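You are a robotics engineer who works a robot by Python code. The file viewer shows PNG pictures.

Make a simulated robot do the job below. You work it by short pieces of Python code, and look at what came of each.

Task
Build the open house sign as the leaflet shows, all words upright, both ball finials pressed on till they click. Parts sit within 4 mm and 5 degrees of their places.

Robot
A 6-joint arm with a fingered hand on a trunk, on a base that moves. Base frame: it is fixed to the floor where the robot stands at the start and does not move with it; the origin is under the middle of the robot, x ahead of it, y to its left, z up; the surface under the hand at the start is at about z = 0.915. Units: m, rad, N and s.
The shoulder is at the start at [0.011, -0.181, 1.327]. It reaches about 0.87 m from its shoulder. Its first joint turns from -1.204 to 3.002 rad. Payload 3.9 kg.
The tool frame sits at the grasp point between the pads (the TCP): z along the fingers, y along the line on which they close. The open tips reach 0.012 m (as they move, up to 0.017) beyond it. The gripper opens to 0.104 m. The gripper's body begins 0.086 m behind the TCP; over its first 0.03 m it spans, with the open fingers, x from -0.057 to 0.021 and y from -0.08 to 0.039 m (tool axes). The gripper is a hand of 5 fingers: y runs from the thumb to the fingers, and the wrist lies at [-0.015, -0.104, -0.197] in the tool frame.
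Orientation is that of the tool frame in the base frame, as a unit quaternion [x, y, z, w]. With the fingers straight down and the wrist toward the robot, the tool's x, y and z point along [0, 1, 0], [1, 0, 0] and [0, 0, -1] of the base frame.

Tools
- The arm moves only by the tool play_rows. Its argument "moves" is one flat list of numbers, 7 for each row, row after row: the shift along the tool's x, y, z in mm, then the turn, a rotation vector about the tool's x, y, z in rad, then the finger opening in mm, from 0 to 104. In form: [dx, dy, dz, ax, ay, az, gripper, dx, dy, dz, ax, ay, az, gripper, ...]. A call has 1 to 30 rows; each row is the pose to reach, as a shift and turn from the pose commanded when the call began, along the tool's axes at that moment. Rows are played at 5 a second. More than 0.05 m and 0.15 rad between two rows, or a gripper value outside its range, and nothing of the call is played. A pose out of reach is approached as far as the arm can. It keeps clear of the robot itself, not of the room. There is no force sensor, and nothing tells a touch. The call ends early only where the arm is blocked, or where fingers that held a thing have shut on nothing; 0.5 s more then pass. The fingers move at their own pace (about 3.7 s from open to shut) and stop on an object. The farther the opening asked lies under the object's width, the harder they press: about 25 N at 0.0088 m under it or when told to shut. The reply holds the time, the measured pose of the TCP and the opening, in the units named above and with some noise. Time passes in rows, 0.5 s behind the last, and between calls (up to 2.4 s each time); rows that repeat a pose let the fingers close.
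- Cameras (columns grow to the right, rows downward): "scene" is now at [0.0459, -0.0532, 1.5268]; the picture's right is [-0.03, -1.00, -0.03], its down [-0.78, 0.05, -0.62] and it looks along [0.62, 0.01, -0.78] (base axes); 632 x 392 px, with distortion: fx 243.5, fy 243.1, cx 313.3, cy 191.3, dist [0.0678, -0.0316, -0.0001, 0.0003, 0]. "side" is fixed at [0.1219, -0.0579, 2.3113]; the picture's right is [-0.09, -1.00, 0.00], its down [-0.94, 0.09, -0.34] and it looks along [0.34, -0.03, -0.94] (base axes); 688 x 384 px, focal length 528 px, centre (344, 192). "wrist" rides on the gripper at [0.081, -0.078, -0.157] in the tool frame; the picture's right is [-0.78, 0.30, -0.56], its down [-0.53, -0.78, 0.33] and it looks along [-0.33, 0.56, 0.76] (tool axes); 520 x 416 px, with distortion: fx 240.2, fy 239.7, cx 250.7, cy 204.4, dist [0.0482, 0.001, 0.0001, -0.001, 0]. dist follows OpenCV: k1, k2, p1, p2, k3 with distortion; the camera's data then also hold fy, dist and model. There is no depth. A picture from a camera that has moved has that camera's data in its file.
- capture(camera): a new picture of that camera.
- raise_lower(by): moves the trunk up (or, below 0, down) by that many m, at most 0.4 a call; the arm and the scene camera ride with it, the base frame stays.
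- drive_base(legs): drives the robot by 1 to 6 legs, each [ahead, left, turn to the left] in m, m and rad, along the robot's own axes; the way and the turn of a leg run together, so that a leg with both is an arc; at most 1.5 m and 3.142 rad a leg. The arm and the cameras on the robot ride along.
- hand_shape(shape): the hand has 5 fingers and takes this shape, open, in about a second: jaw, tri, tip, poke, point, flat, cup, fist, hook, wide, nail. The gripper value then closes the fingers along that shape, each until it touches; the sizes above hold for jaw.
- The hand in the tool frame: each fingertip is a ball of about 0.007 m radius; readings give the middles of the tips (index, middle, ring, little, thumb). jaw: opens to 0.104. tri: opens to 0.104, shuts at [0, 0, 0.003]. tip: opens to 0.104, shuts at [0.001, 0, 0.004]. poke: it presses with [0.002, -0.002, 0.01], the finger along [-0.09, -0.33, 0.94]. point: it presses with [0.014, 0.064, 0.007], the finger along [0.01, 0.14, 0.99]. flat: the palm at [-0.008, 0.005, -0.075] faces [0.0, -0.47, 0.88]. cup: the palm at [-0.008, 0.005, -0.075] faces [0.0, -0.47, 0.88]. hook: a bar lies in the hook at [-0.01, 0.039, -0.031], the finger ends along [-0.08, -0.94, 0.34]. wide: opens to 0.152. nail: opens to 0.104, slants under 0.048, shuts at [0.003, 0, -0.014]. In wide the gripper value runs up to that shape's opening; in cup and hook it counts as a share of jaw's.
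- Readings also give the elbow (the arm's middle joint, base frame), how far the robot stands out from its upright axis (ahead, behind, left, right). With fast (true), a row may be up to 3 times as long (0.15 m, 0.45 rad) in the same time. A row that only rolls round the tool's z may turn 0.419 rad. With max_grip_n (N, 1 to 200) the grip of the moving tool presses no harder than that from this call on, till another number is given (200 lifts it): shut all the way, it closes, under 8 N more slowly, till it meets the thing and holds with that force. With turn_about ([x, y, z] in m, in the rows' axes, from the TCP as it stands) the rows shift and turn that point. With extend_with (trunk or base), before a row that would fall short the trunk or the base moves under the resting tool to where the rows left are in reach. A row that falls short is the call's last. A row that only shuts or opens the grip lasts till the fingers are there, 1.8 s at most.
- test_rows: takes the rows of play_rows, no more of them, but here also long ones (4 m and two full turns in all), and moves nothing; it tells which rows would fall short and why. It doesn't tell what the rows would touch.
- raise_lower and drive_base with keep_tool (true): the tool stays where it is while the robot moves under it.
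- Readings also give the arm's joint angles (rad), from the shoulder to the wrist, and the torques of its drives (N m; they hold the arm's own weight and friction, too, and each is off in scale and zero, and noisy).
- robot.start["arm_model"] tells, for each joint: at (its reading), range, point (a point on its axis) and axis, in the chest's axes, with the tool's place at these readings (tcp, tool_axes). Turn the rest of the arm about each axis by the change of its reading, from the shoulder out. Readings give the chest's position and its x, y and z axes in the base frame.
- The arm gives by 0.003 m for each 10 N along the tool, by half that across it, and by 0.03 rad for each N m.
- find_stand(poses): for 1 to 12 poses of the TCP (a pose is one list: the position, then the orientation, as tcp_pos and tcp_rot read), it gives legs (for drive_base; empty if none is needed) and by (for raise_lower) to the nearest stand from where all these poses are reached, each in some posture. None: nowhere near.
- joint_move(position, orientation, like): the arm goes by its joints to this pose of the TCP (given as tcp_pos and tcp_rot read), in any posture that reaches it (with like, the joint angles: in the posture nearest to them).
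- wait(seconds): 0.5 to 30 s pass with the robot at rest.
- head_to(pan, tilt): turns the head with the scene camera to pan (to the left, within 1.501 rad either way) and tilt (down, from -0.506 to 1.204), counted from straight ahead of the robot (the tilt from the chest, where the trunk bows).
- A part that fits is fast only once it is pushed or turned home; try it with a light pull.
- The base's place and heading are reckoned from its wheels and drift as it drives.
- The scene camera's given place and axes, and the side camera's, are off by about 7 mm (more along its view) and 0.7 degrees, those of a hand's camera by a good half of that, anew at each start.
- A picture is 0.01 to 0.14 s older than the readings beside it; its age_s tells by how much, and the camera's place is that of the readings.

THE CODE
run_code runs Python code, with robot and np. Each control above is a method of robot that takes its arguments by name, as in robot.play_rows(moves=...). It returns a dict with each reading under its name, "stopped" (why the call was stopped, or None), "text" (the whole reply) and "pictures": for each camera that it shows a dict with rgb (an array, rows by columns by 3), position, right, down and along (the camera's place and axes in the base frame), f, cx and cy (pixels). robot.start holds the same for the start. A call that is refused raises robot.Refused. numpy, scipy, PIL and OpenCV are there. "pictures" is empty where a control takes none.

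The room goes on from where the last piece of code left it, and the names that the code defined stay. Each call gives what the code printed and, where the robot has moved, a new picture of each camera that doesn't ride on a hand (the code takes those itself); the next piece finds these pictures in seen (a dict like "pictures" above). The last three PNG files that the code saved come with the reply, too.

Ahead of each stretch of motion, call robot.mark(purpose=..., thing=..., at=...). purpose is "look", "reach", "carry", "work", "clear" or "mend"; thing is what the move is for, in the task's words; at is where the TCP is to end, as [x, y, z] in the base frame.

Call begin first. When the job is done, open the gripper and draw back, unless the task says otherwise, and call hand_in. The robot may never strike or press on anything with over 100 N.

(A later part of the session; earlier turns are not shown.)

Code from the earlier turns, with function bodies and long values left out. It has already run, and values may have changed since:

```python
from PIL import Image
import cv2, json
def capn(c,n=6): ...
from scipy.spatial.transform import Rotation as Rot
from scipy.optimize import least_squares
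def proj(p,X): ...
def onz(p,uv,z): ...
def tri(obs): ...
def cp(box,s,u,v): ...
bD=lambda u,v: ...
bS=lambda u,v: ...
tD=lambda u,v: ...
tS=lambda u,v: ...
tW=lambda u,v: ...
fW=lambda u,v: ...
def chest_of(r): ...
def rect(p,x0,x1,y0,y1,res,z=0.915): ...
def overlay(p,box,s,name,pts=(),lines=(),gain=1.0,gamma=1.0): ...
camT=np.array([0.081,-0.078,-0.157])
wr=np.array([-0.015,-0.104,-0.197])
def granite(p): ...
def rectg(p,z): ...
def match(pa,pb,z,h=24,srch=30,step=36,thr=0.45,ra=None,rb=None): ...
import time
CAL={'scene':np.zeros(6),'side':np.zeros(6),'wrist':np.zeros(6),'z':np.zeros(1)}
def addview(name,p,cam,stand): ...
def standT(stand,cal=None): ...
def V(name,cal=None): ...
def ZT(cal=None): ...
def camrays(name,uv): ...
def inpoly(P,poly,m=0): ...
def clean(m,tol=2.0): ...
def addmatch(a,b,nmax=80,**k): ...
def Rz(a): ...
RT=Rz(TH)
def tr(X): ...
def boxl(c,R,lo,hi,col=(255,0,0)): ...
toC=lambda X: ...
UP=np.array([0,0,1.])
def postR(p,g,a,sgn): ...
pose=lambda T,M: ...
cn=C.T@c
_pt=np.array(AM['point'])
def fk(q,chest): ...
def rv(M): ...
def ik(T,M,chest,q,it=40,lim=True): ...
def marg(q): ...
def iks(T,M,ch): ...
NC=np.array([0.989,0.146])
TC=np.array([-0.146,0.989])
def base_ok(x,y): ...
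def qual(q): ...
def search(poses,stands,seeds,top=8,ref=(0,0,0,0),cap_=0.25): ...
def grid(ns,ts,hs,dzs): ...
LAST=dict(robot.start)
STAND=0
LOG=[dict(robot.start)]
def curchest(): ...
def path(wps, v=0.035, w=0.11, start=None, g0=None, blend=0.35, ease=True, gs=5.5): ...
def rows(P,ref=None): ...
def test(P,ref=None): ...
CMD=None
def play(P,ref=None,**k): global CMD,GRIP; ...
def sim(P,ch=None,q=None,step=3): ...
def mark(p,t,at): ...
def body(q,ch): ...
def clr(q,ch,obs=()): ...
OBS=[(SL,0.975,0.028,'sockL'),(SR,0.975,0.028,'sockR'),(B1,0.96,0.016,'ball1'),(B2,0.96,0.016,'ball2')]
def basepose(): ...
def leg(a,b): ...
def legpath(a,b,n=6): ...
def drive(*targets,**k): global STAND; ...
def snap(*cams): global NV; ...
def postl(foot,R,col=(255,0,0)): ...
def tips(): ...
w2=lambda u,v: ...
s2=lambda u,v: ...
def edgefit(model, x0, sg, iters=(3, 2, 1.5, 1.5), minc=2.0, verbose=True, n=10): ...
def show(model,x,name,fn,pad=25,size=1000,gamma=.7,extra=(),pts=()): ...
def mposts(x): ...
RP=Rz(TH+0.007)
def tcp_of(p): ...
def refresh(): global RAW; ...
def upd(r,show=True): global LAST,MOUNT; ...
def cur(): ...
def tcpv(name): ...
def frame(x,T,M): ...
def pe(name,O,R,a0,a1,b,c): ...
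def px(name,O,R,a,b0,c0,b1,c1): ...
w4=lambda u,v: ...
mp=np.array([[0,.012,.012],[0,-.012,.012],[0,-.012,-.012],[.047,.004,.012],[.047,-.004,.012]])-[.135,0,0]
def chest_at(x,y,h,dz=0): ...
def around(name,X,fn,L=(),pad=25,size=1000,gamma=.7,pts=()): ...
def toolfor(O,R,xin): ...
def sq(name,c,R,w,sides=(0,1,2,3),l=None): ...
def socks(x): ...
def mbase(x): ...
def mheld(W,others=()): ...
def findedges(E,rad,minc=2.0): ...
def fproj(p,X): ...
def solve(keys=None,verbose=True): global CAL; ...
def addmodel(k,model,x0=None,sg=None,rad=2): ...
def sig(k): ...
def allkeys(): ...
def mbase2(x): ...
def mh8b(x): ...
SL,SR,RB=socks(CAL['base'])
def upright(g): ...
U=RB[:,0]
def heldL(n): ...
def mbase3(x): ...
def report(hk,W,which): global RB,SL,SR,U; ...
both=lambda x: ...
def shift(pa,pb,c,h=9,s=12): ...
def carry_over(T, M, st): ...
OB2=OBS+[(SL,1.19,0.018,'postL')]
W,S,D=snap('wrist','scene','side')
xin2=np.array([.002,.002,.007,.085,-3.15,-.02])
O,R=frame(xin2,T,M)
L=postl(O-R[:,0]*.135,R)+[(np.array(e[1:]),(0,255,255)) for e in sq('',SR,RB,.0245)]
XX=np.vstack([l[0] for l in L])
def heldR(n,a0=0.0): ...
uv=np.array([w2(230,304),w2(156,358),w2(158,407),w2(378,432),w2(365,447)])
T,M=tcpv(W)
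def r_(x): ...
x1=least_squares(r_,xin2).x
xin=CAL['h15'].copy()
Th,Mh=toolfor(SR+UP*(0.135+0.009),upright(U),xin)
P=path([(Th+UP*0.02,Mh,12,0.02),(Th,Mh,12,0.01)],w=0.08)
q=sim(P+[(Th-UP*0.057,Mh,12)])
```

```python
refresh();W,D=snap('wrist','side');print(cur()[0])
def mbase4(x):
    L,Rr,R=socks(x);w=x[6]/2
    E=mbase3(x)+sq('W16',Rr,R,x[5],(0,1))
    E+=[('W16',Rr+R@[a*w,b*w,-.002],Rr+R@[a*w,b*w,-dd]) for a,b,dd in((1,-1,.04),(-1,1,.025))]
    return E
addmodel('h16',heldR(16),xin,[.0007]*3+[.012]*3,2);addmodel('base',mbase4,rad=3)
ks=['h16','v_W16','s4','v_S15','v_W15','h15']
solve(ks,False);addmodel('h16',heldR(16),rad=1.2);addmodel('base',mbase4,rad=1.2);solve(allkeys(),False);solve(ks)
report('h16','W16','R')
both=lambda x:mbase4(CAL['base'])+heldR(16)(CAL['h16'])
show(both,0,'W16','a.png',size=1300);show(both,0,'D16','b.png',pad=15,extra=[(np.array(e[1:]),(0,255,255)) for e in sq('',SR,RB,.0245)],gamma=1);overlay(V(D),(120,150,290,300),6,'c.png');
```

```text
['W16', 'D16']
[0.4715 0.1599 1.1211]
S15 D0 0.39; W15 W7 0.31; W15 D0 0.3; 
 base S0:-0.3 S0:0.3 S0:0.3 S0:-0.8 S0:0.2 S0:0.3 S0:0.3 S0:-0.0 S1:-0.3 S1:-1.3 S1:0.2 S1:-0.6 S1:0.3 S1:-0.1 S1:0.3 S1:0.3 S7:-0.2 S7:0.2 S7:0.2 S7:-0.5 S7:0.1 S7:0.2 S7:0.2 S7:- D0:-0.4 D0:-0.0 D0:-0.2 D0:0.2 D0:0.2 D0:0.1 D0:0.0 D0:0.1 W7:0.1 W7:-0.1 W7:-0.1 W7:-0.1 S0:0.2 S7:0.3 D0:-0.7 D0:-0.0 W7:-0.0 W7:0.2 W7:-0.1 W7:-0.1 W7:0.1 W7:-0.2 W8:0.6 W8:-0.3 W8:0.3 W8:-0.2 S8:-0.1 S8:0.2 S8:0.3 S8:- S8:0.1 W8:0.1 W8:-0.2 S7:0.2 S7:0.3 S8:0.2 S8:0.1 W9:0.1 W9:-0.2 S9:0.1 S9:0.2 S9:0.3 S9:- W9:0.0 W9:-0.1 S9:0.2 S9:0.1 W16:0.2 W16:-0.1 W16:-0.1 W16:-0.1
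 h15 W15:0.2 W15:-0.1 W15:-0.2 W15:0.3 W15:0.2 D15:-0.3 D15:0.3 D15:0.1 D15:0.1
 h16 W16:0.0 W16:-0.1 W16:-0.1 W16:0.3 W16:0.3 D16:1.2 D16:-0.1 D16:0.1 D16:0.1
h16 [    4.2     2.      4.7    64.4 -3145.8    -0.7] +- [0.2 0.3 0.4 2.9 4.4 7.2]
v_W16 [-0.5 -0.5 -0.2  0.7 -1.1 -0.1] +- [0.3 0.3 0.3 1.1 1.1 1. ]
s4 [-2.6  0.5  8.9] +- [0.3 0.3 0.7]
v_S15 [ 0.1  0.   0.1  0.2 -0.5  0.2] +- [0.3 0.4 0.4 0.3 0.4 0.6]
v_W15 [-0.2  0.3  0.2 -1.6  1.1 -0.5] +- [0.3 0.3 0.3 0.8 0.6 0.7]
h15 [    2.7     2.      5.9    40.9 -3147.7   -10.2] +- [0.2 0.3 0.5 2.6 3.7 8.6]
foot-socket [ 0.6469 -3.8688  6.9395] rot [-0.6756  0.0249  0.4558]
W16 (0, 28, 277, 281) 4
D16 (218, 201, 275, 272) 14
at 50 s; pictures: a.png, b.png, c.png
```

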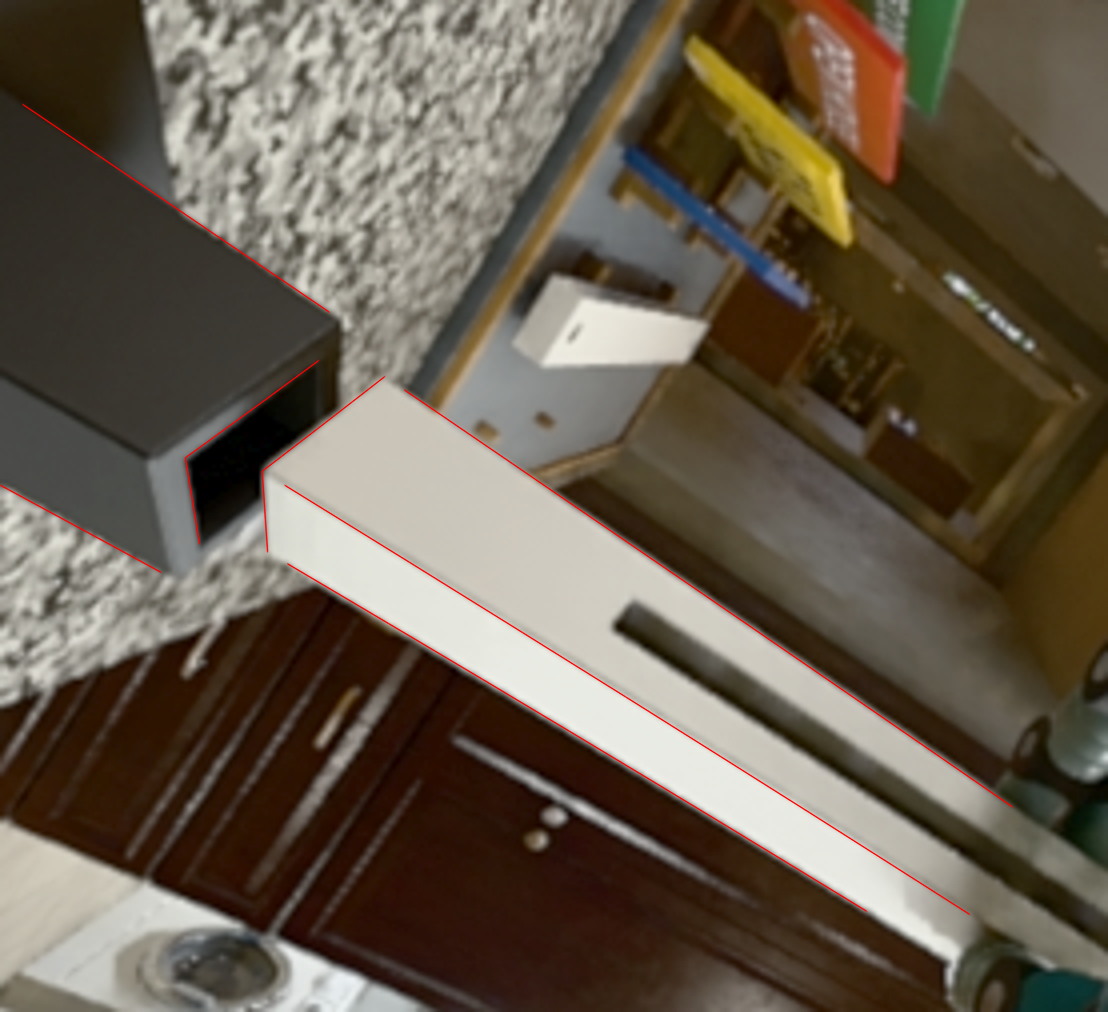

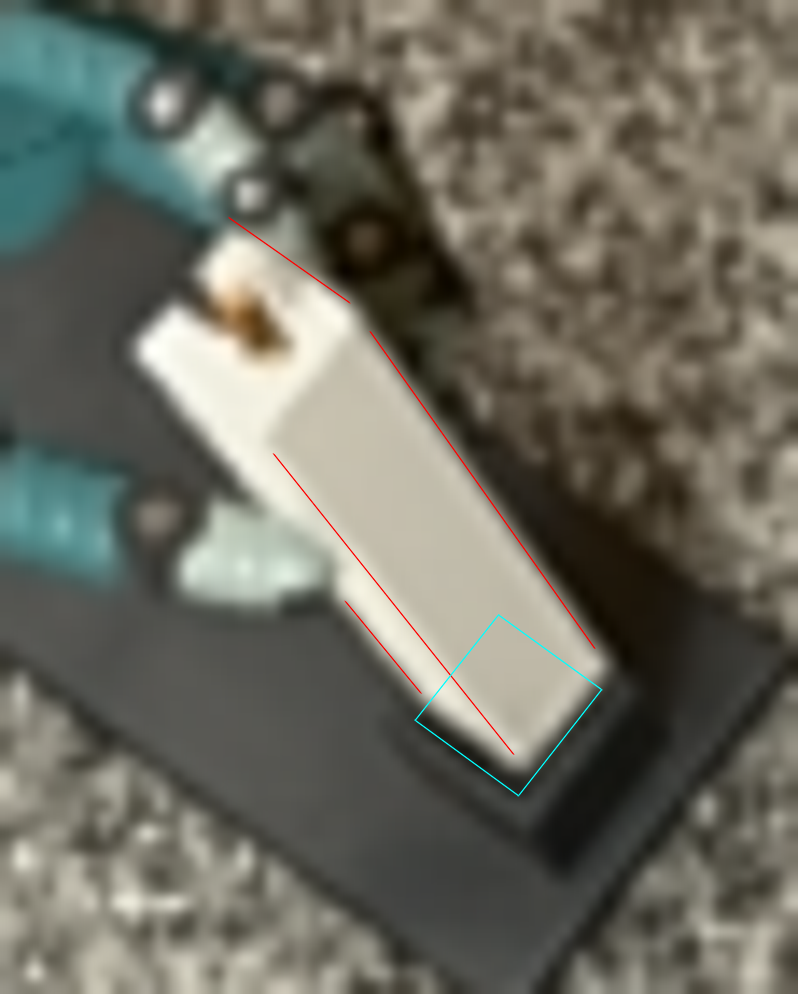

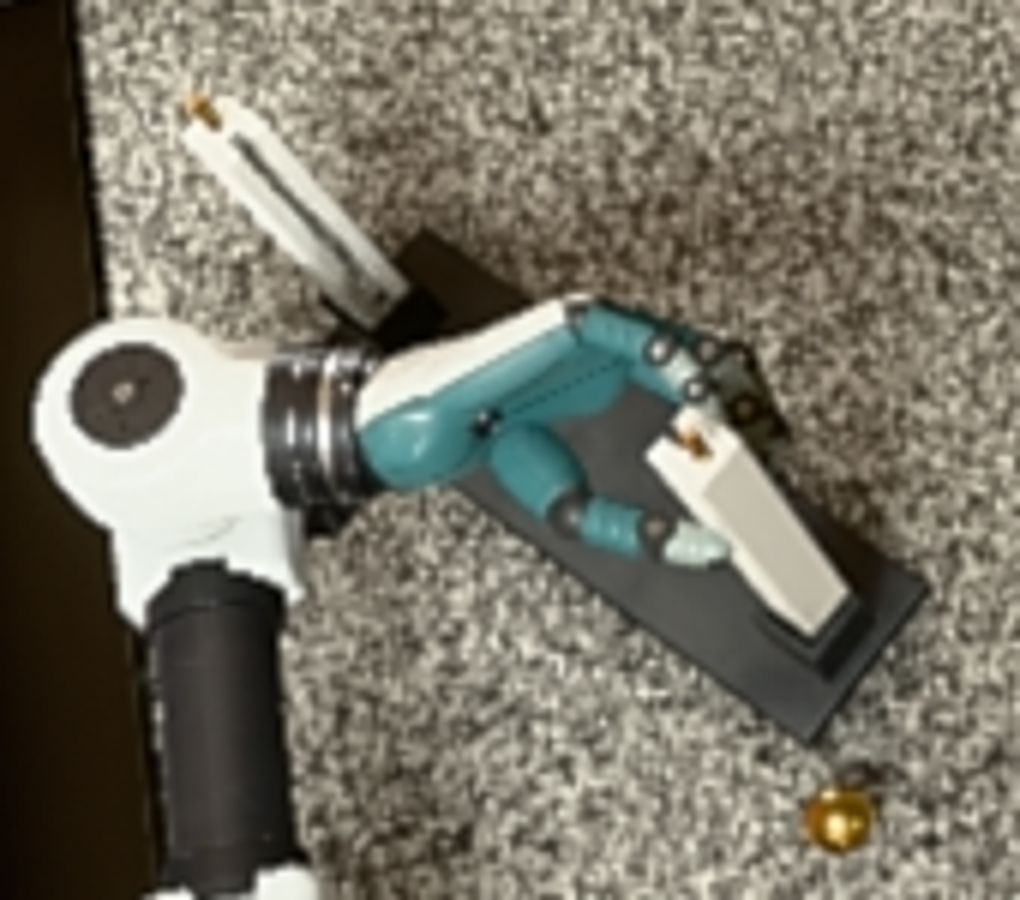

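```python
xin=CAL['h16'].copy()
Th,Mh=toolfor(SR+UP*(0.135+0.004),upright(U),xin)
mark('work','second post',Th-UP*0.05)
def footerr():
    O,R=frame(xin,*cur());return (O-R[:,0]*.135-SR)@RB*1000
play([(Th,Mh,12)]);print(footerr(),shift(V('W16'),capn('wrist',3),(157,183)))
play([(Th-UP*0.001,Mh,12),(Th-UP*0.004,Mh,12),(Th-UP*0.008,Mh,12)]);print(footerr(),shift(V('W16'),capn('wrist',3),(157,183)))
W,=snap('wrist');overlay(V(W),(0,70,130,200),8,'b.png',gamma=.7);
```

```text
t 50.3 stop None tcp [0.4679 0.1591 1.1159] w 0.0209 q [0.62, 0.6, 0.0, 0.7, -1.021, -1.773, 0.098] tau [13.66, 9.32, 0.25, 6.48, -1.32, -0.11, -0.01]
   err mm [-1.3 -1.4 -2.2] deg [-0.07 -0.28  0.11]
[-1.6241 -0.5492  1.7734] (array([0., 0.]), 1.0)
t 51.3 stop None tcp [0.4697 0.1612 1.1115] w 0.0209 q [0.635, 0.592, 0.0, 0.667, -1.028, -1.766, 0.113] tau [14.32, 10.0, 0.48, 6.93, -1.41, -0.01, -0.13]
   err mm [0.5 0.7 1.3] deg [ 0.1  -0.06 -0.07]
[ 1.1337  0.1431 -2.6927] (array([0., 0.]), 1.0)
['W17']
at 51 s; pictures: scene, side, b.png
```

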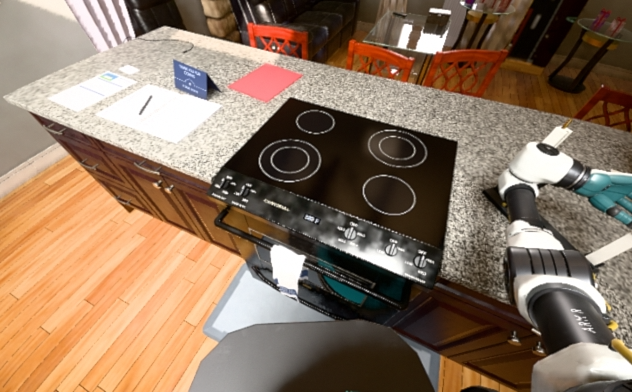

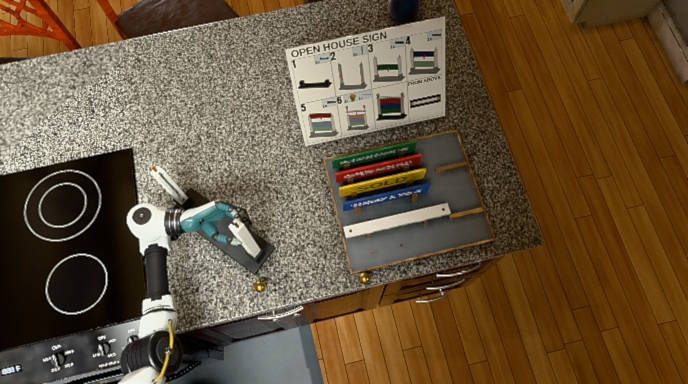

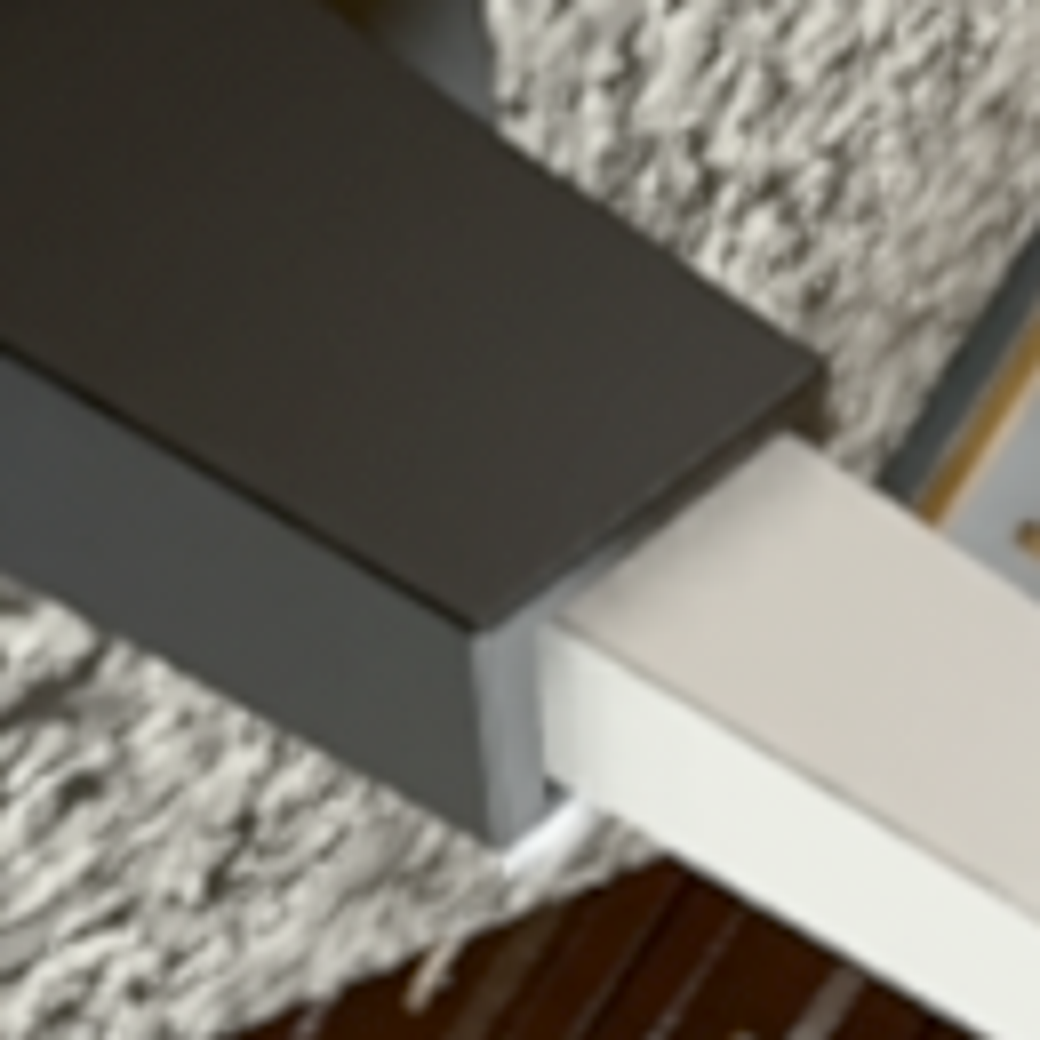

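```python
refresh()
play(path([(Th-UP*0.030,Mh,12)],v=0.008));sh=shift(V('W16'),capn('wrist',3),(157,183));print(sh,footerr())
if np.linalg.norm(sh[0])<2.5 and cur()[0][2]-CMD[0][2]<0.003:
    play(path([(Th-UP*0.051,Mh,12)],v=0.008));print(shift(V('W16'),capn('wrist',3),(157,183)),footerr())
W,=snap('wrist');overlay(V(W),(0,70,300,300),4,'b.png',gamma=.7);print(LAST['fingertips'])
```

```text
t 52.6 stop None tcp [0.4702 0.1603 1.0861] w 0.0209 q [0.646, 0.571, 0.0, 0.574, -1.035, -1.735, 0.188] tau [14.39, 9.83, 0.01, 6.42, -1.38, -0.09, 0.04]
   err mm [ 1.  -0.2 -2.1] deg [-0.03  0.18  0.08]
(array([-0.25,  0.25]), 1.0) [  0.1273  -0.6293 -28.0925]
t 54.4 stop None tcp [0.4696 0.1611 1.0692] w 0.0209 q [0.67, 0.552, 0.0, 0.485, -1.044, -1.707, 0.258] tau [13.5, 9.1, 0.2, 6.62, -0.79, -0.11, 0.0]
   err mm [0.4 0.6 2. ] deg [-0.08 -0.2  -0.04]
(array([0.5 , 1.25]), 0.85) [  0.9007  -0.3945 -45.0194]
['W18']
[[0.006, 0.0175, 0.004], [-0.0112, 0.018, 0.0031], [-0.0267, 0.0169, 0.0001], [-0.042, 0.0168, -0.0125], [0.0011, -0.0155, 0.0022]]
at 54 s; pictures: scene, side, b.png
```

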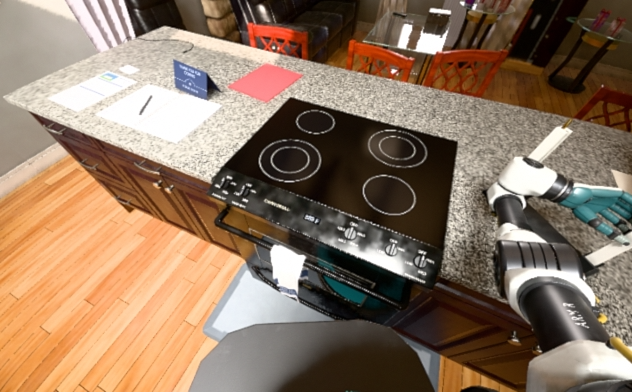

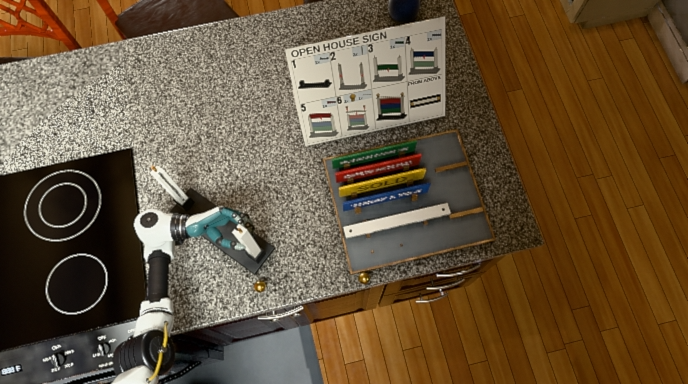

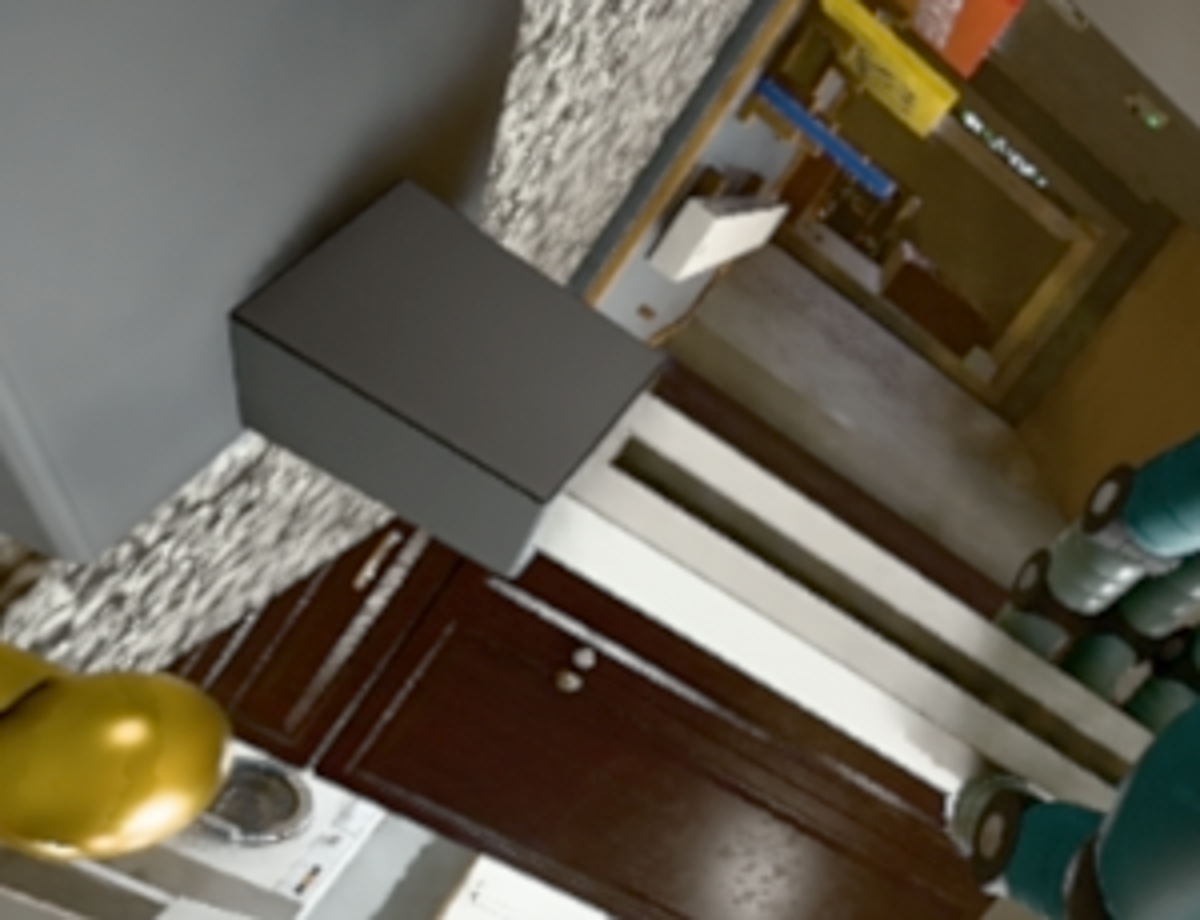

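```python
VV=RB[:,1];SC=(SL+SR)/2;ZTOP=SR[2]-0.044+0.236;print(SL,SR,ZTOP)
def down(y,pitch=0,roll=0):
    y=np.array(y,float);y/=np.linalg.norm(y);z=-UP;return np.array([np.cross(y,z),y,z]).T@Rot.from_rotvec([0,pitch,0]).as_matrix()@Rot.from_rotvec([roll,0,0]).as_matrix()
OB3=OBS+[(SL,1.195,0.018,'postL'),(SR,1.195,0.018,'postR')]
def qual(q): return min(marg(q),abs(q[5])-0.25,(q[3]-0.3),1.45-q[1])
def at(X,z): return np.array([X[0],X[1],z])
t=time.time()
for nme,yv in(('A',-VV),('B',VV)):
  for pt in(-0.35,0,0.35):
    Mp=down(yv,pt);Mk=down(RP[:,0],pt)
    pl=[(at(SC,1.225),Mp),(at(SC,1.025),Mp)]
    pk=[(RT@[0.686,-0.275,0.975],Mk),(RT@[0.686,-0.275,1.07],Mk),(RT@[0.557,-0.275,0.975],Mk),(RT@[0.557,-0.275,1.04],Mk)]
    out=[]
    for st in grid([-.12,-.08,-.04,0.0],np.arange(-.1,.6,.06),np.arange(0,1.6,.12),[0,0.025]):
        if not base_ok(*st[:2]): continue
        ch=chest_at(*st);sh=ch[0]+ch[1]@_pt[1]
        if np.linalg.norm(pl[0][0]+Mp@wr-sh)>0.64: continue
        q=[.9,.3,0,1,-.6,-1.6,1.4] if nme=='A' else [.9,.3,0,1,.9,-1.6,-1.4];m=9;qs=[]
        for T_,M_ in pl:
            q,n=ik(T_,M_,ch,q,25);m=min(m,qual(q) if n<1e-3 else -1);qs.append(q)
            if m<0:break
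        if m<0: continue
        cl=clr(q,ch,OB3);m2=9;q=[.6,.8,0,1.2,.8,-1.4,0.3]
        for T_,M_ in pk:
            q,n=ik(T_,M_,ch,q,25);m2=min(m2,qual(q) if n<1e-3 else -1)
            if m2<0:break
        out.append((m,m2,st,qs,cl))
    print(nme,pt,len(out))
    for e in sorted([e for e in out if e[4][0]>0.02],key=lambda e:-min(e[0],e[1]))[:2]+sorted([e for e in out if e[4][0]>0.03],key=lambda e:-min(e[0],.25)+.3*abs(e[2][1]))[:2]:
        print('  place %.2f pick %.2f'%e[:2],np.round(e[2],2),np.round(e[3][0],2),np.round(e[3][1],2),e[4])
print(time.time()-t)
```

```text
[0.6318 0.3461 0.9749] [0.4676 0.1558 0.9749] 1.1669174748811253
A -0.35 87
  place 0.00 pick -1.00 [-0.14  0.12  0.84  0.02] [ 1.31  0.17  0.    0.62 -0.74 -2.01  0.97] [ 1.06  0.15  0.    0.48 -0.62 -1.72  1.26] (0.038, 'cam-postL')
  place 0.03 pick -1.00 [-0.15  0.18  0.72  0.  ] [ 1.36  0.12  0.    0.62 -0.76 -1.98  0.88] [ 1.04  0.11  0.    0.59 -0.66 -1.74  1.13] (0.038, 'cam-postL')
  place 0.24 pick -1.00 [-0.14  0.42  0.24  0.02] [ 1.28 -0.02  0.    0.7  -0.73 -1.76  0.63] [ 1.02 -0.02  0.    0.57 -0.72 -1.46  0.89] (0.038, 'cam-postL')
  place 0.27 pick -1.00 [-0.19  0.48  0.48  0.  ] [ 1.31  0.36  0.    0.69 -0.61 -1.74  0.55] [ 0.98  0.35  0.    0.67 -0.51 -1.49  0.8 ] (0.038, 'cam-postL')
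A 0 198
  place 0.07 pick 0.14 [-0.09  0.07  0.48  0.  ] [ 1.35 -0.33  0.    0.65 -0.76 -1.86  1.23] [ 1.02 -0.32  0.    0.62 -0.81 -1.57  1.42] (0.042, 'palm-postR')
  place 0.09 pick 0.02 [-0.08  0.01  0.6   0.02] [ 1.36 -0.29  0.    0.54 -0.74 -1.84  1.37] [ 1.11 -0.28  0.    0.39 -0.77 -1.51  1.61] (0.042, 'palm-postR')
  place 0.25 pick -1.00 [-0.16  0.24  0.36  0.02] [ 1.24 -0.14  0.    0.83 -0.66 -1.75  0.97] [ 0.95 -0.14  0.    0.74 -0.68 -1.43  1.18] (0.042, 'palm-postR')
  place 0.18 pick -1.00 [-0.13  0.06  0.6   0.  ] [ 1.42 -0.17  0.    0.51 -0.69 -1.8   1.27] [ 1.11 -0.16  0.    0.48 -0.71 -1.52  1.47] (0.042, 'palm-postR')
A 0.35 311
B -0.35 157
  place 0.19 pick 0.34 [-0.06 -0.11  0.84  0.02] [ 1.38  0.16  0.    0.75  0.75 -1.81 -1.56] [ 1.18  0.15  0.    0.5   0.75 -1.47 -1.84] (0.026, 'fore-postR')
  place 0.10 pick 0.34 [ 0.01 -0.1   0.48  0.02] [ 1.35 -0.3   0.    0.79  0.63 -1.81 -1.52] [ 1.13 -0.29  0.    0.57  0.56 -1.48 -1.8 ] (0.024, 'fore-postR')
  place 0.28 pick -1.00 [-0.11 -0.06  1.32  0.02] [ 0.75  1.17  0.    1.33  1.57 -1.71 -1.28] [ 0.35  1.07  0.    1.23  1.6  -1.33 -1.55] (0.033, 'fore-postR')
  place 0.25 pick -1.00 [-0.1  -0.12  1.44  0.  ] [ 0.83  1.2   0.    1.26  1.51 -1.73 -1.24] [ 0.3   1.18  0.    1.23  1.67 -1.27 -1.47] (0.032, 'foreend-postR')
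B 0 21
  place 0.02 pick -1.00 [-0.06 -0.11  1.56  0.  ] [ 0.87  1.26  0.    1.13  1.59 -1.99 -1.04] [ 0.27  1.27  0.    1.1   1.81 -1.5  -1.31] (0.042, 'palm-postL')
  place 0.13 pick -1.00 [-0.06 -0.11  1.56  0.02] [ 0.72  1.32  0.    1.15  1.69 -1.88 -1.06] [ 0.28  1.21  0.    1.06  1.76 -1.49 -1.35] (0.042, 'palm-postL')
  place 0.20 pick -1.00 [ 0.01 -0.1   1.44  0.02] [ 0.62  1.25  0.    1.56  1.78 -1.76 -0.78] [ 0.2   1.13  0.    1.5   1.68 -1.4  -1.06] (0.042, 'palm-postL')
  place 0.18 pick -1.00 [ 0.01 -0.04  1.32  0.02] [ 0.65  1.19  0.    1.61  1.79 -1.83 -0.8 ] [ 0.22  1.08  0.    1.56  1.65 -1.48 -1.09] (0.042, 'palm-postL')
B 0.35 0
12.821124792098999
at 54 s; pictures: none, as the robot has not moved
```

```python
for r in LOG[::2]:
    c_,C_=chest_of(r);T_,M_,_,_=fk(r['joint angles'],(c_,Rot.from_matrix(C_).as_matrix()));print(np.round((T_-r['tcp_pos'])*1000),np.round(np.degrees(rv(M_@Rot.from_quat(r['tcp_rot']).as_matrix().T)),1),r['robot x, y, heading'],r['chest axes'][2],r['trunk travel left (down, up)'])
def ev(ch,pt=0,full=False):
    Mp=down(-VV,pt);Mk=down(RP[:,0],pt);Mp=Rz(0.05)@Mp;Mk=Rz(0.05)@Mk;o=[];qs=[]
    for q,PL in(([.9,0,0,1,-.6,-1.6,1.4],[(at(SC,1.228),Mp),(at(SC,1.022),Mp)]),([.6,.8,0,1.2,.8,-1.4,0.3],[(RT@[0.686,-0.272,0.973],Mk),(RT@[0.686,-0.272,1.05],Mk),(RT@[0.557,-0.272,0.973],Mk),(RT@[0.557,-0.272,1.05],Mk),(RT@[0.49,-0.287,0.94],Mk),(RT@[0.49,-0.287,1.0],Mk)])):
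        for T_,M_ in PL:
            q,n=ik(T_,M_,ch,q,30);o.append(qual(q) if n<1e-3 else -1);qs.append(q)
    return (np.array(o),np.array(qs)) if full else np.array(o)
out=[]
for st in grid([-.11,-.095,-.08,-.065,-.05],np.arange(0.02,.2,.02),np.arange(.35,.75,.04),[0]):
    o=ev(chest_at(*st));out.append((o.min(),st,o))
for e in sorted(out,key=lambda e:-e[0])[:6]: print(np.round(e[1],3),np.round(e[2],2))
print('w/o green')
for e in sorted(out,key=lambda e:-np.delete(e[2],[2,3]).min())[:4]: print(np.round(e[1],3),np.round(e[2],2))
print(np.round(ev(chest_at(*max(out,key=lambda e:e[0])[1]),0,True)[1],2))
```

```text
[ 3.  0. -3.] [ 0.1  0.2 -0. ] [0.0015, -0.0026, 0.002] [-0.0137, -0.0332, 0.9994] [-0.429, 0.028]
[ 4.  1. -3.] [-0.1 -0.1  0.1] [0.0283, -0.152, 0.452] [0.0024, -0.0322, 0.9995] [-0.429, 0.028]
[ 2.  2. -4.] [-0.   0.1  0. ] [0.0283, -0.152, 0.452] [0.0025, -0.0321, 0.9995] [-0.429, 0.028]
[ 4.  2. -5.] [-0.2 -0.   0.2] [-0.0146, 0.0541, 0.771] [0.0052, 0.0003, 1.0] [-0.429, 0.028]
[ 4.  2. -6.] [-0.1  0.2 -0.1] [-0.0145, 0.0539, 0.769] [0.0049, 0.0006, 1.0] [-0.429, 0.028]
[ 3.  3. -7.] [-0.  -0.  -0.1] [-0.0145, 0.0539, 0.769] [0.0049, 0.0006, 1.0] [-0.429, 0.028]
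[ 1.  4. -4.] [-0.   0.1  0. ] [-0.0145, 0.0539, 0.769] [0.0053, -0.0006, 1.0] [-0.429, 0.028]
[ 2.  1. -4.] [-0.1  0.1 -0.1] [0.042, -0.207, 0.465] [0.0042, -0.007, 1.0] [-0.429, 0.028]
[ 2.  1. -5.] [-0.2  0.5 -0. ] [-0.109, 0.54, 0.585] [-0.0273, 0.0101, 0.9996] [-0.429, 0.028]
[ 3.  1. -4.] [ 0.1  0.1 -0.1] [-0.1091, 0.54, 0.585] [-0.0272, 0.0102, 0.9996] [-0.429, 0.028]
[ 3.  1. -4.] [-0.3  0.1 -0.2] [-0.1091, 0.54, 0.585] [-0.0272, 0.0103, 0.9996] [-0.429, 0.028]
[-0.112  0.004  0.35   0.   ] [-1 -1 -1 -1 -1 -1 -1 -1]
[-0.112  0.004  0.39   0.   ] [-1.   -1.   -1.   -1.    0.74  0.55  0.8   0.67]
[-0.112  0.004  0.43   0.   ] [-1 -1 -1 -1 -1 -1 -1 -1]
[-0.112  0.004  0.47   0.   ] [-1.   -1.   -1.    0.06  0.77  0.59  0.64  0.49]
[-0.112  0.004  0.51   0.   ] [-1 -1 -1 -1 -1 -1 -1 -1]
[-0.112  0.004  0.55   0.   ] [-1 -1 -1 -1 -1 -1 -1 -1]
w/o green
[-0.106  0.065  0.43   0.   ] [ 0.05  0.06 -1.   -1.    0.71  0.62  0.51  0.31]
[-0.112  0.004  0.35   0.   ] [-1 -1 -1 -1 -1 -1 -1 -1]
[-0.112  0.004  0.39   0.   ] [-1.   -1.   -1.   -1.    0.74  0.55  0.8   0.67]
[-0.112  0.004  0.43   0.   ] [-1 -1 -1 -1 -1 -1 -1 -1]
[[ 1.39 -0.4   0.    0.53 -0.72 -1.74  1.32]
 [ 1.32 -0.4   0.    0.03 -0.78 -1.28  1.64]
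 [ 1.06  0.32  0.    0.53  0.25 -0.97 -0.17]
 [ 1.42  0.32  0.    0.08  0.19 -0.87 -0.24]
 [ 2.72  1.34  0.    0.03 -0.57 -1.18 -0.48]
 [ 2.77  1.13  0.    0.03 -0.52 -1.28 -0.39]
 [ 2.97  1.71  0.    0.03 -1.62 -1.8   0.27]
 [ 2.97  1.65  0.    0.03 -1.27 -1.61 -0.08]]
at 54 s; pictures: none, as the robot has not moved
```

```python
_fk=fk
def fk(q,chest):
    T,M,P,A=_fk(q,chest);d=chest[1]@np.array([-0.003,0,0.0042]);return T+d,M,P+d,A
def ev(ch,pt=0,full=False):
    Mp=Rz(0.05)@down(-VV,pt);Mk=Rz(0.05)@down(RP[:,0],pt);o=[];qs=[]
    for q_,PL in(([1.1,-.1,0,.8,-.7,-1.6,1.3],[(at(SC,1.228),Mp),(at(SC,1.022),Mp)]),([.6,.6,0,1.1,.6,-1.2,-0.2],[(RT@[0.686,-0.272,0.973],Mk),(RT@[0.686,-0.272,1.05],Mk),(RT@[0.643,-0.272,0.973],Mk),(RT@[0.557,-0.272,1.05],Mk),(RT@[0.49,-0.287,1.0],Mk)])):
        for T_,M_ in PL:
            q,n=ik(T_,M_,ch,q_,30);o.append(qual(q) if n<1e-3 else -1);qs.append(q)
    return (np.array(o),np.array(qs)) if full else np.array(o)
for pt in(0,0.1):
  out=[]
  for st in grid([-.11,-.095,-.08,-.065,-.05],np.arange(0.0,.2,.025),np.arange(.35,.75,.05),[0]):
    o=ev(chest_at(*st),pt);out.append((o.min(),st,o))
  for e in sorted(out,key=lambda e:-e[0])[:4]: print(pt,np.round(e[1],3),np.round(e[2],2))
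  print('w/o green')
  for e in sorted(out,key=lambda e:-np.delete(e[2],[2,3]).min())[:4]: print(np.round(e[1],3),np.round(e[2],2))
  st=max(out,key=lambda e:e[0])[1];qs=ev(chest_at(*st),pt,True)[1];print(np.round(qs,2),[clr(q,chest_at(*st),OB3) for q in qs[:2]])
```

```text
0 [-0.086  0.038  0.45   0.   ] [0.02 0.01 0.11 0.42 0.71 0.61 0.26]
0 [-0.109 -0.016  0.35   0.   ] [-1.   -1.   -1.   -1.    0.29  0.54  0.6 ]
0 [-0.109 -0.016  0.4    0.   ] [-1.   -1.   -1.   -1.    0.42  0.54  0.64]
0 [-0.109 -0.016  0.45   0.   ] [-1.   -1.   -1.   -1.    0.52  0.56  0.66]
w/o green
[-0.109  0.085  0.45   0.   ] [ 0.09  0.1  -1.   -1.    0.38  0.54  0.16]
[-0.097  0.112  0.4    0.   ] [ 0.06  0.07 -1.   -1.    0.34  0.57  0.22]
[-0.109  0.085  0.4    0.   ] [ 0.05  0.06 -1.   -1.    0.24  0.66  0.41]
[-0.105  0.06   0.45   0.   ] [ 0.06  0.04 -1.   -1.    0.49  0.6   0.28]
[[ 1.47 -0.38  0.    0.4  -0.7  -1.75  1.32]
 [ 1.16 -0.37  0.    0.31 -0.8  -1.45  1.53]
 [ 1.08  0.49  0.    0.41  0.38 -0.91 -0.24]
 [ 1.04  0.53  0.    0.72  0.36 -1.16 -0.15]
 [ 0.71  0.56  0.    1.01  0.45 -1.13 -0.04]
 [ 0.35  0.84  0.    1.66  0.67 -1.36  0.31]
 [-0.18  1.19  0.    1.88  0.77 -0.97  0.68]] [(0.111, 'palm-postR'), (0.04, 'palm-postR')]
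0.1 [-0.109 -0.016  0.35   0.   ] [-1.   -1.   -1.   -1.    0.23  0.56  0.65]
0.1 [-0.109 -0.016  0.4    0.   ] [-1.   -1.   -1.   -1.    0.38  0.57  0.71]
0.1 [-0.109 -0.016  0.45   0.   ] [-1.   -1.   -1.   -1.    0.49  0.6   0.58]
0.1 [-0.109 -0.016  0.5    0.   ] [-1.   -1.   -1.    0.13  0.58  0.65  0.4 ]
w/o green
[-0.116  0.033  0.5    0.   ] [ 0.09  0.08 -1.   -1.    0.43  0.53  0.13]
[-0.109  0.085  0.45   0.   ] [ 0.09  0.1  -1.   -1.    0.24  0.5   0.07]
[-0.105  0.06   0.45   0.   ] [ 0.06  0.07 -1.   -1.    0.41  0.55  0.19]
[-0.097  0.112  0.4    0.   ] [ 0.05  0.06 -1.   -1.    0.13  0.53  0.17]
[[ 1.85 -0.4   0.    0.03 -0.54 -1.32  1.66]
 [ 1.5  -0.4   0.    0.03 -0.8  -1.06  1.91]
 [ 1.29  0.31  0.    0.1   0.33 -0.78 -0.26]
 [ 1.18  0.33  0.    0.53  0.3  -1.1  -0.15]
 [ 1.05  0.34  0.    0.53  0.36 -0.97 -0.16]
 [ 0.66  0.47  0.    1.44  0.46 -1.45  0.13]
 [ 0.33  0.61  0.    1.71  0.57 -1.36  0.27]] [(0.209, 'palm-postR'), (0.055, 'palm-postR')]
at 54 s; pictures: none, as the robot has not moved
```

```python
def wheels(x,y,h):
    o=[]
    for a in(np.pi/3,-np.pi/3,np.pi):
        d=np.array([np.cos(h+a),np.sin(h+a)]);p=np.array([x,y])+0.21*d;o.append((d,min(NC@p+0.015,TC@p-0.01)))
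    return o
def chest_at(x,y,h,dz=0):
    z=np.r_[0.004*np.array([np.cos(h-.7),np.sin(h-.7)])-sum(0.034*d*(e>0) for d,e in wheels(x,y,h)),1]
    R=Rot.from_rotvec(np.cross(UP,z)).as_matrix()@Rz(h);return np.array([x,y,-0.003])+R@(cn+[0,0,dz]),R
res_=[]
for st in grid([-.14,-.12,-.1,-.08,-.06,-.04,-.02],np.arange(-0.05,.3,.03),np.arange(.0,1.,.07),[0]):
    if min(abs(e) for d,e in wheels(*st[:3]))<0.025: continue
    ch=chest_at(*st);o,qs=ev(ch,0,True);res_.append((st,o,qs,clr(qs[1],ch,OB3) if o[1]>0 else None))
PLs=sorted([e for e in res_ if e[1][:2].min()>.12],key=lambda e:-e[1][:2].min());PKs=[e for e in res_ if e[1][2:].min()>.3]
dist=lambda a,b:np.hypot(a[0]-b[0],a[1]-b[1])+.3*abs(a[2]-b[2])
for e in PLs[:14]:
    k=min(PKs,key=lambda k:dist(k[0],e[0]));print(np.round(e[0][:3],3),np.round(e[1][:2],2),e[3],[round(w[1],2) for w in wheels(*e[0][:3])][:2],'pick',np.round(k[0][:3],3),round(k[1][2:].min(),2),[round(w[1],2) for w in wheels(*k[0][:3])][:2])
```

```text
[-0.155  0.23   0.42 ] [0.32 0.33] (0.04, 'palm-postR') [np.float64(-0.05), np.float64(0.05)] pick [-0.054  0.093  0.35 ] 0.33 [np.float64(0.04), np.float64(-0.07)]
[-0.16   0.259  0.42 ] [0.31 0.4 ] (0.04, 'palm-postR') [np.float64(-0.05), np.float64(0.05)] pick [-0.054  0.093  0.35 ] 0.33 [np.float64(0.04), np.float64(-0.07)]
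[-0.175  0.227  0.56 ] [0.31 0.36] (0.04, 'palm-postR') [np.float64(-0.1), np.float64(0.04)] pick [-0.054  0.093  0.35 ] 0.33 [np.float64(0.04), np.float64(-0.07)]
[-0.179  0.256  0.56 ] [0.3  0.42] (0.04, 'palm-postR') [np.float64(-0.1), np.float64(0.04)] pick [-0.054  0.093  0.35 ] 0.33 [np.float64(0.04), np.float64(-0.07)]
[-0.179  0.256  0.49 ] [0.34 0.3 ] (0.04, 'palm-postR') [np.float64(-0.09), np.float64(0.04)] pick [-0.054  0.093  0.35 ] 0.33 [np.float64(0.04), np.float64(-0.07)]
[-0.166  0.167  0.63 ] [0.3  0.29] (0.04, 'palm-postR') [np.float64(-0.12), np.float64(0.05)] pick [-0.054  0.093  0.35 ] 0.33 [np.float64(0.04), np.float64(-0.07)]
[-0.151  0.2    0.49 ] [0.29 0.37] (0.04, 'palm-postR') [np.float64(-0.07), np.float64(0.06)] pick [-0.054  0.093  0.35 ] 0.33 [np.float64(0.04), np.float64(-0.07)]
[-0.16   0.259  0.35 ] [0.33 0.28] (0.04, 'palm-postR') [np.float64(-0.04), np.float64(0.03)] pick [-0.054  0.093  0.35 ] 0.33 [np.float64(0.04), np.float64(-0.07)]
[-0.171  0.197  0.63 ] [0.28 0.39] (0.04, 'palm-postR') [np.float64(-0.12), np.float64(0.05)] pick [-0.054  0.093  0.35 ] 0.33 [np.float64(0.04), np.float64(-0.07)]
[-0.162  0.138  0.7  ] [0.27 0.3 ] (0.04, 'palm-postR') [np.float64(-0.13), np.float64(0.05)] pick [-0.054  0.093  0.35 ] 0.33 [np.float64(0.04), np.float64(-0.07)]
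[-0.155  0.23   0.49 ] [0.27 0.44] (0.04, 'palm-postR') [np.float64(-0.07), np.float64(0.06)] pick [-0.054  0.093  0.35 ] 0.33 [np.float64(0.04), np.float64(-0.07)]
[-0.142  0.141  0.56 ] [0.28 0.27] (0.04, 'palm-postR') [np.float64(-0.08), np.float64(0.03)] pick [-0.054  0.093  0.35 ] 0.33 [np.float64(0.04), np.float64(-0.07)]
[-0.171  0.197  0.56 ] [0.31 0.27] (0.04, 'palm-postR') [np.float64(-0.1), np.float64(0.04)] pick [-0.054  0.093  0.35 ] 0.33 [np.float64(0.04), np.float64(-0.07)]
[-0.16   0.259  0.49 ] [0.26 0.49] (0.04, 'palm-postR') [np.float64(-0.07), np.float64(0.06)] pick [-0.054  0.093  0.35 ] 0.33 [np.float64(0.04), np.float64(-0.07)]
at 54 s; pictures: none, as the robot has not moved
```

```python
res_=[]
for st in grid([-.16,-.145,-.13,-.115,-.1,-.08,-.06,-.03],np.arange(-0.25,.14,.025),np.arange(.0,1.1,.06),[0]):
    if max(e for d,e in wheels(*st[:3]))>-0.025: continue
    ch=chest_at(*st);o,qs=ev(ch,0,True);res_.append((st,o,qs,clr(qs[1],ch,OB3) if o[1]>0 else None))
PLs=sorted([e for e in res_ if e[1][:2].min()>.05],key=lambda e:-e[1][:2].min());PKs=[e for e in res_ if e[1][2:].min()>.25]
for e in PLs[:12]:
    k=min(PKs,key=lambda k:dist(k[0],e[0]));print(np.round(e[0][:3],3),np.round(e[1][:2],2),e[3],[round(float(w[1]),2) for w in wheels(*e[0][:3])][:2],'pick',np.round(k[0][:3],3),round(k[1][2:].min(),2),[round(float(w[1]),2) for w in wheels(*k[0][:3])][:2])
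print(np.round(PLs[0][2][:2],2))
```

```text
[-0.125  0.057  0.6  ] [0.22 0.2 ] (0.04, 'palm-postR') [-0.09, -0.05] pick [-0.079 -0.012  0.48 ] 0.42 [-0.03, -0.15]
[-0.143  0.08   0.6  ] [0.24 0.2 ] (0.04, 'palm-postR') [-0.1, -0.03] pick [-0.095 -0.039  0.54 ] 0.37 [-0.06, -0.16]
[-0.128  0.082  0.54 ] [0.19 0.2 ] (0.04, 'palm-postR') [-0.07, -0.04] pick [-0.079 -0.012  0.48 ] 0.42 [-0.03, -0.15]
[-0.158 -0.023  1.02 ] [0.19 0.2 ] (0.04, 'palm-postR') [-0.22, -0.05] pick [-0.118 -0.093  0.66 ] 0.28 [-0.11, -0.19]
[-0.162  0.001  0.96 ] [0.19 0.25] (0.04, 'palm-postR') [-0.2, -0.03] pick [-0.118 -0.093  0.66 ] 0.28 [-0.11, -0.19]
[-0.14   0.055  0.66 ] [0.22 0.18] (0.04, 'palm-postR') [-0.11, -0.04] pick [-0.095 -0.039  0.54 ] 0.37 [-0.06, -0.16]
[-0.128  0.082  0.6  ] [0.18 0.26] (0.04, 'palm-postR') [-0.09, -0.03] pick [-0.079 -0.012  0.48 ] 0.42 [-0.03, -0.15]
[-0.151  0.028  0.84 ] [0.18 0.29] (0.04, 'palm-postR') [-0.17, -0.03] pick [-0.106 -0.066  0.6  ] 0.33 [-0.09, -0.18]
[-0.14   0.055  0.72 ] [0.17 0.33] (0.04, 'palm-postR') [-0.13, -0.03] pick [-0.095 -0.039  0.54 ] 0.37 [-0.06, -0.16]
[-0.143 -0.021  0.96 ] [0.17 0.22] (0.04, 'palm-postR') [-0.19, -0.06] pick [-0.106 -0.066  0.6  ] 0.33 [-0.09, -0.18]
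[-0.147  0.004  0.9  ] [0.17 0.27] (0.04, 'palm-postR') [-0.18, -0.05] pick [-0.106 -0.066  0.6  ] 0.33 [-0.09, -0.18]
[-0.106  0.035  0.6  ] [0.17 0.18] (0.04, 'palm-postR') [-0.07, -0.08] pick [-0.079 -0.012  0.48 ] 0.42 [-0.03, -0.15]
[[ 1.41 -0.18  0.    0.54 -0.69 -1.79  1.23]
 [ 1.09 -0.18  0.    0.5  -0.72 -1.5   1.43]]
at 54 s; pictures: none, as the robot has not moved
```

```python
stK=(-0.075,-0.03,0.47);stP=(-0.122,0.062,0.60)
print(ev(chest_at(*stK)),ev(chest_at(*stP)))
def handpts(g):
    y=g/2000+0.0075;S=[]
    for x in(0.006,-0.011,-0.028,-0.043):
        z0=0.003 if x>-.04 else -0.012
        S+=[((x,y,z0),.008),((x,y+.008,-.02),.009),((x,max(.04,y*.5+.03),-.042),.011),((x,.028,-.075),.013)]
    S+=[((0,-y,.003),.008),((0,-y-.007,-.018),.01),((0,-y*.5-.03,-.045),.014),((0,-.04,-.07),.02),((-.018,-.005,-.1),.04),((-.018,-.045,-.13),.042),(tuple(camT),.025)]
    return np.array([s[0] for s in S]),np.array([s[1] for s in S])
def hclr(T,M,g,obs):
    X,r=handpts(g);X=T+X@M.T;best=(9,'')
    for o,top,ro,on in obs:
        d=np.hypot(np.maximum(0,np.linalg.norm(X[:,:2]-o[:2],axis=1)-ro),np.maximum(0,X[:,2]-top))-r;best=min(best,(round(float(d.min()),3),on,int(d.argmin())))
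    return best
def check(P,obs,step=2):
    q=np.array(LAST['joint angles']);ch=curchest()
    for i,(T_,M_,g) in enumerate(P):
        q,n=ik(T_,M_,ch,q)
        if i%step==0 or i==len(P)-1 or n>1e-3: print(i,np.round(T_,3),np.round(q,2),'FAIL' if n>1e-3 else '',clr(q,ch,obs),hclr(T_,M_,g,obs))
    test(P)
refresh();T,M=cur();MK=Rz(0.045)@down(RP[:,0])
Tn=np.array([0.545,0.31,1.25]);Mn=Rz(0.0)@MK
Mmid=M@Rot.from_rotvec(rv(M.T@Mn)*0.3).as_matrix()
P=[(T,M,26),(T,M,32),(T,M,38)]+path([(T+U*0.033+UP*0.03,Rz(0.08)@M,42,0.025),(np.array([0.512,0.225,1.19]),Mmid,36),(Tn,Mn,24)],g0=38,w=0.12);check(P,OB3)
ims=[rect(V(n),-0.9,0.4,-0.6,0.9,0.004,0.0) for n in('W2','W7','W12','W14','S15','S7')]
for im in ims: cv2.circle(im,(int((0.9-stP[1])/.004),int((0.4-stP[0])/.004)),73,(255,0,0),1)
Image.fromarray(np.vstack([np.hstack(ims[:3]),np.hstack(ims[3:])])).save('a.png')
```

```text
[-1.     -1.      0.4786  0.635   0.8069  0.5034  0.537 ] [ 0.1959  0.2254 -1.     -1.      0.5797  0.0451 -1.    ]
0 [0.47  0.161 1.069] [ 0.67  0.55  0.    0.48 -1.04 -1.71  0.26]  (0.039, 'palm-postR') (-0.008, 'postR', 0)
2 [0.47  0.161 1.069] [ 0.67  0.55  0.    0.48 -1.04 -1.71  0.26]  (0.039, 'palm-postR') (-0.002, 'postR', 0)
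4 [0.481 0.174 1.085] [ 0.68  0.54  0.    0.54 -1.07 -1.7   0.21]  (0.051, 'wrist-postL') (0.007, 'postR', 0)
6 [0.496 0.196 1.122] [ 0.68  0.55  0.    0.76 -0.99 -1.73  0.05]  (0.045, 'palm-postL') (0.027, 'postR', 8)
8 [0.506 0.214 1.163] [ 0.73  0.58  0.    0.98 -0.81 -1.79 -0.08]  (0.039, 'palm-postL') (0.041, 'postR', 8)
10 [0.514 0.231 1.194] [ 0.8   0.62  0.    1.12 -0.62 -1.86 -0.15]  (0.059, 'palm-postL') (0.058, 'postR', 8)
12 [0.52  0.247 1.205] [ 0.81  0.66  0.    1.26 -0.38 -1.92 -0.14]  (0.079, 'palm-postL') (0.067, 'postL', 3)
14 [0.527 0.262 1.216] [ 0.82  0.74  0.    1.38 -0.1  -1.96 -0.07]  (0.098, 'palm-postL') (0.068, 'postL', 2)
16 [0.533 0.278 1.228] [ 0.79  0.85  0.    1.49  0.24 -1.96  0.07]  (0.114, 'palm-postL') (0.071, 'postL', 2)
18 [0.539 0.294 1.239] [ 0.72  1.02  0.    1.58  0.62 -1.85  0.25]  (0.127, 'palm-postL') (0.07, 'postL', 0)
20 [0.544 0.308 1.249] [ 0.6   1.2   0.    1.62  0.96 -1.63  0.38]  (0.134, 'palm-postL') (0.068, 'postL', 0)
21 [0.545 0.31  1.25 ] [ 0.58  1.23  0.    1.62  1.01 -1.58  0.39]  (0.134, 'palm-postL') (0.068, 'postL', 0)
22 rows: would fall short: row 13, 14, 15, 16, 17, 18, 19, 20, 21, 22 (row 13: joint 5 at its end (1 is at the shoulder); short by 0.01 m and 0.122 rad; another posture of the arm reaches the last pose; with extend_with the robot looks for a place from which the rows are in reach)
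at 54 s; pictures: scene, side, a.png
```

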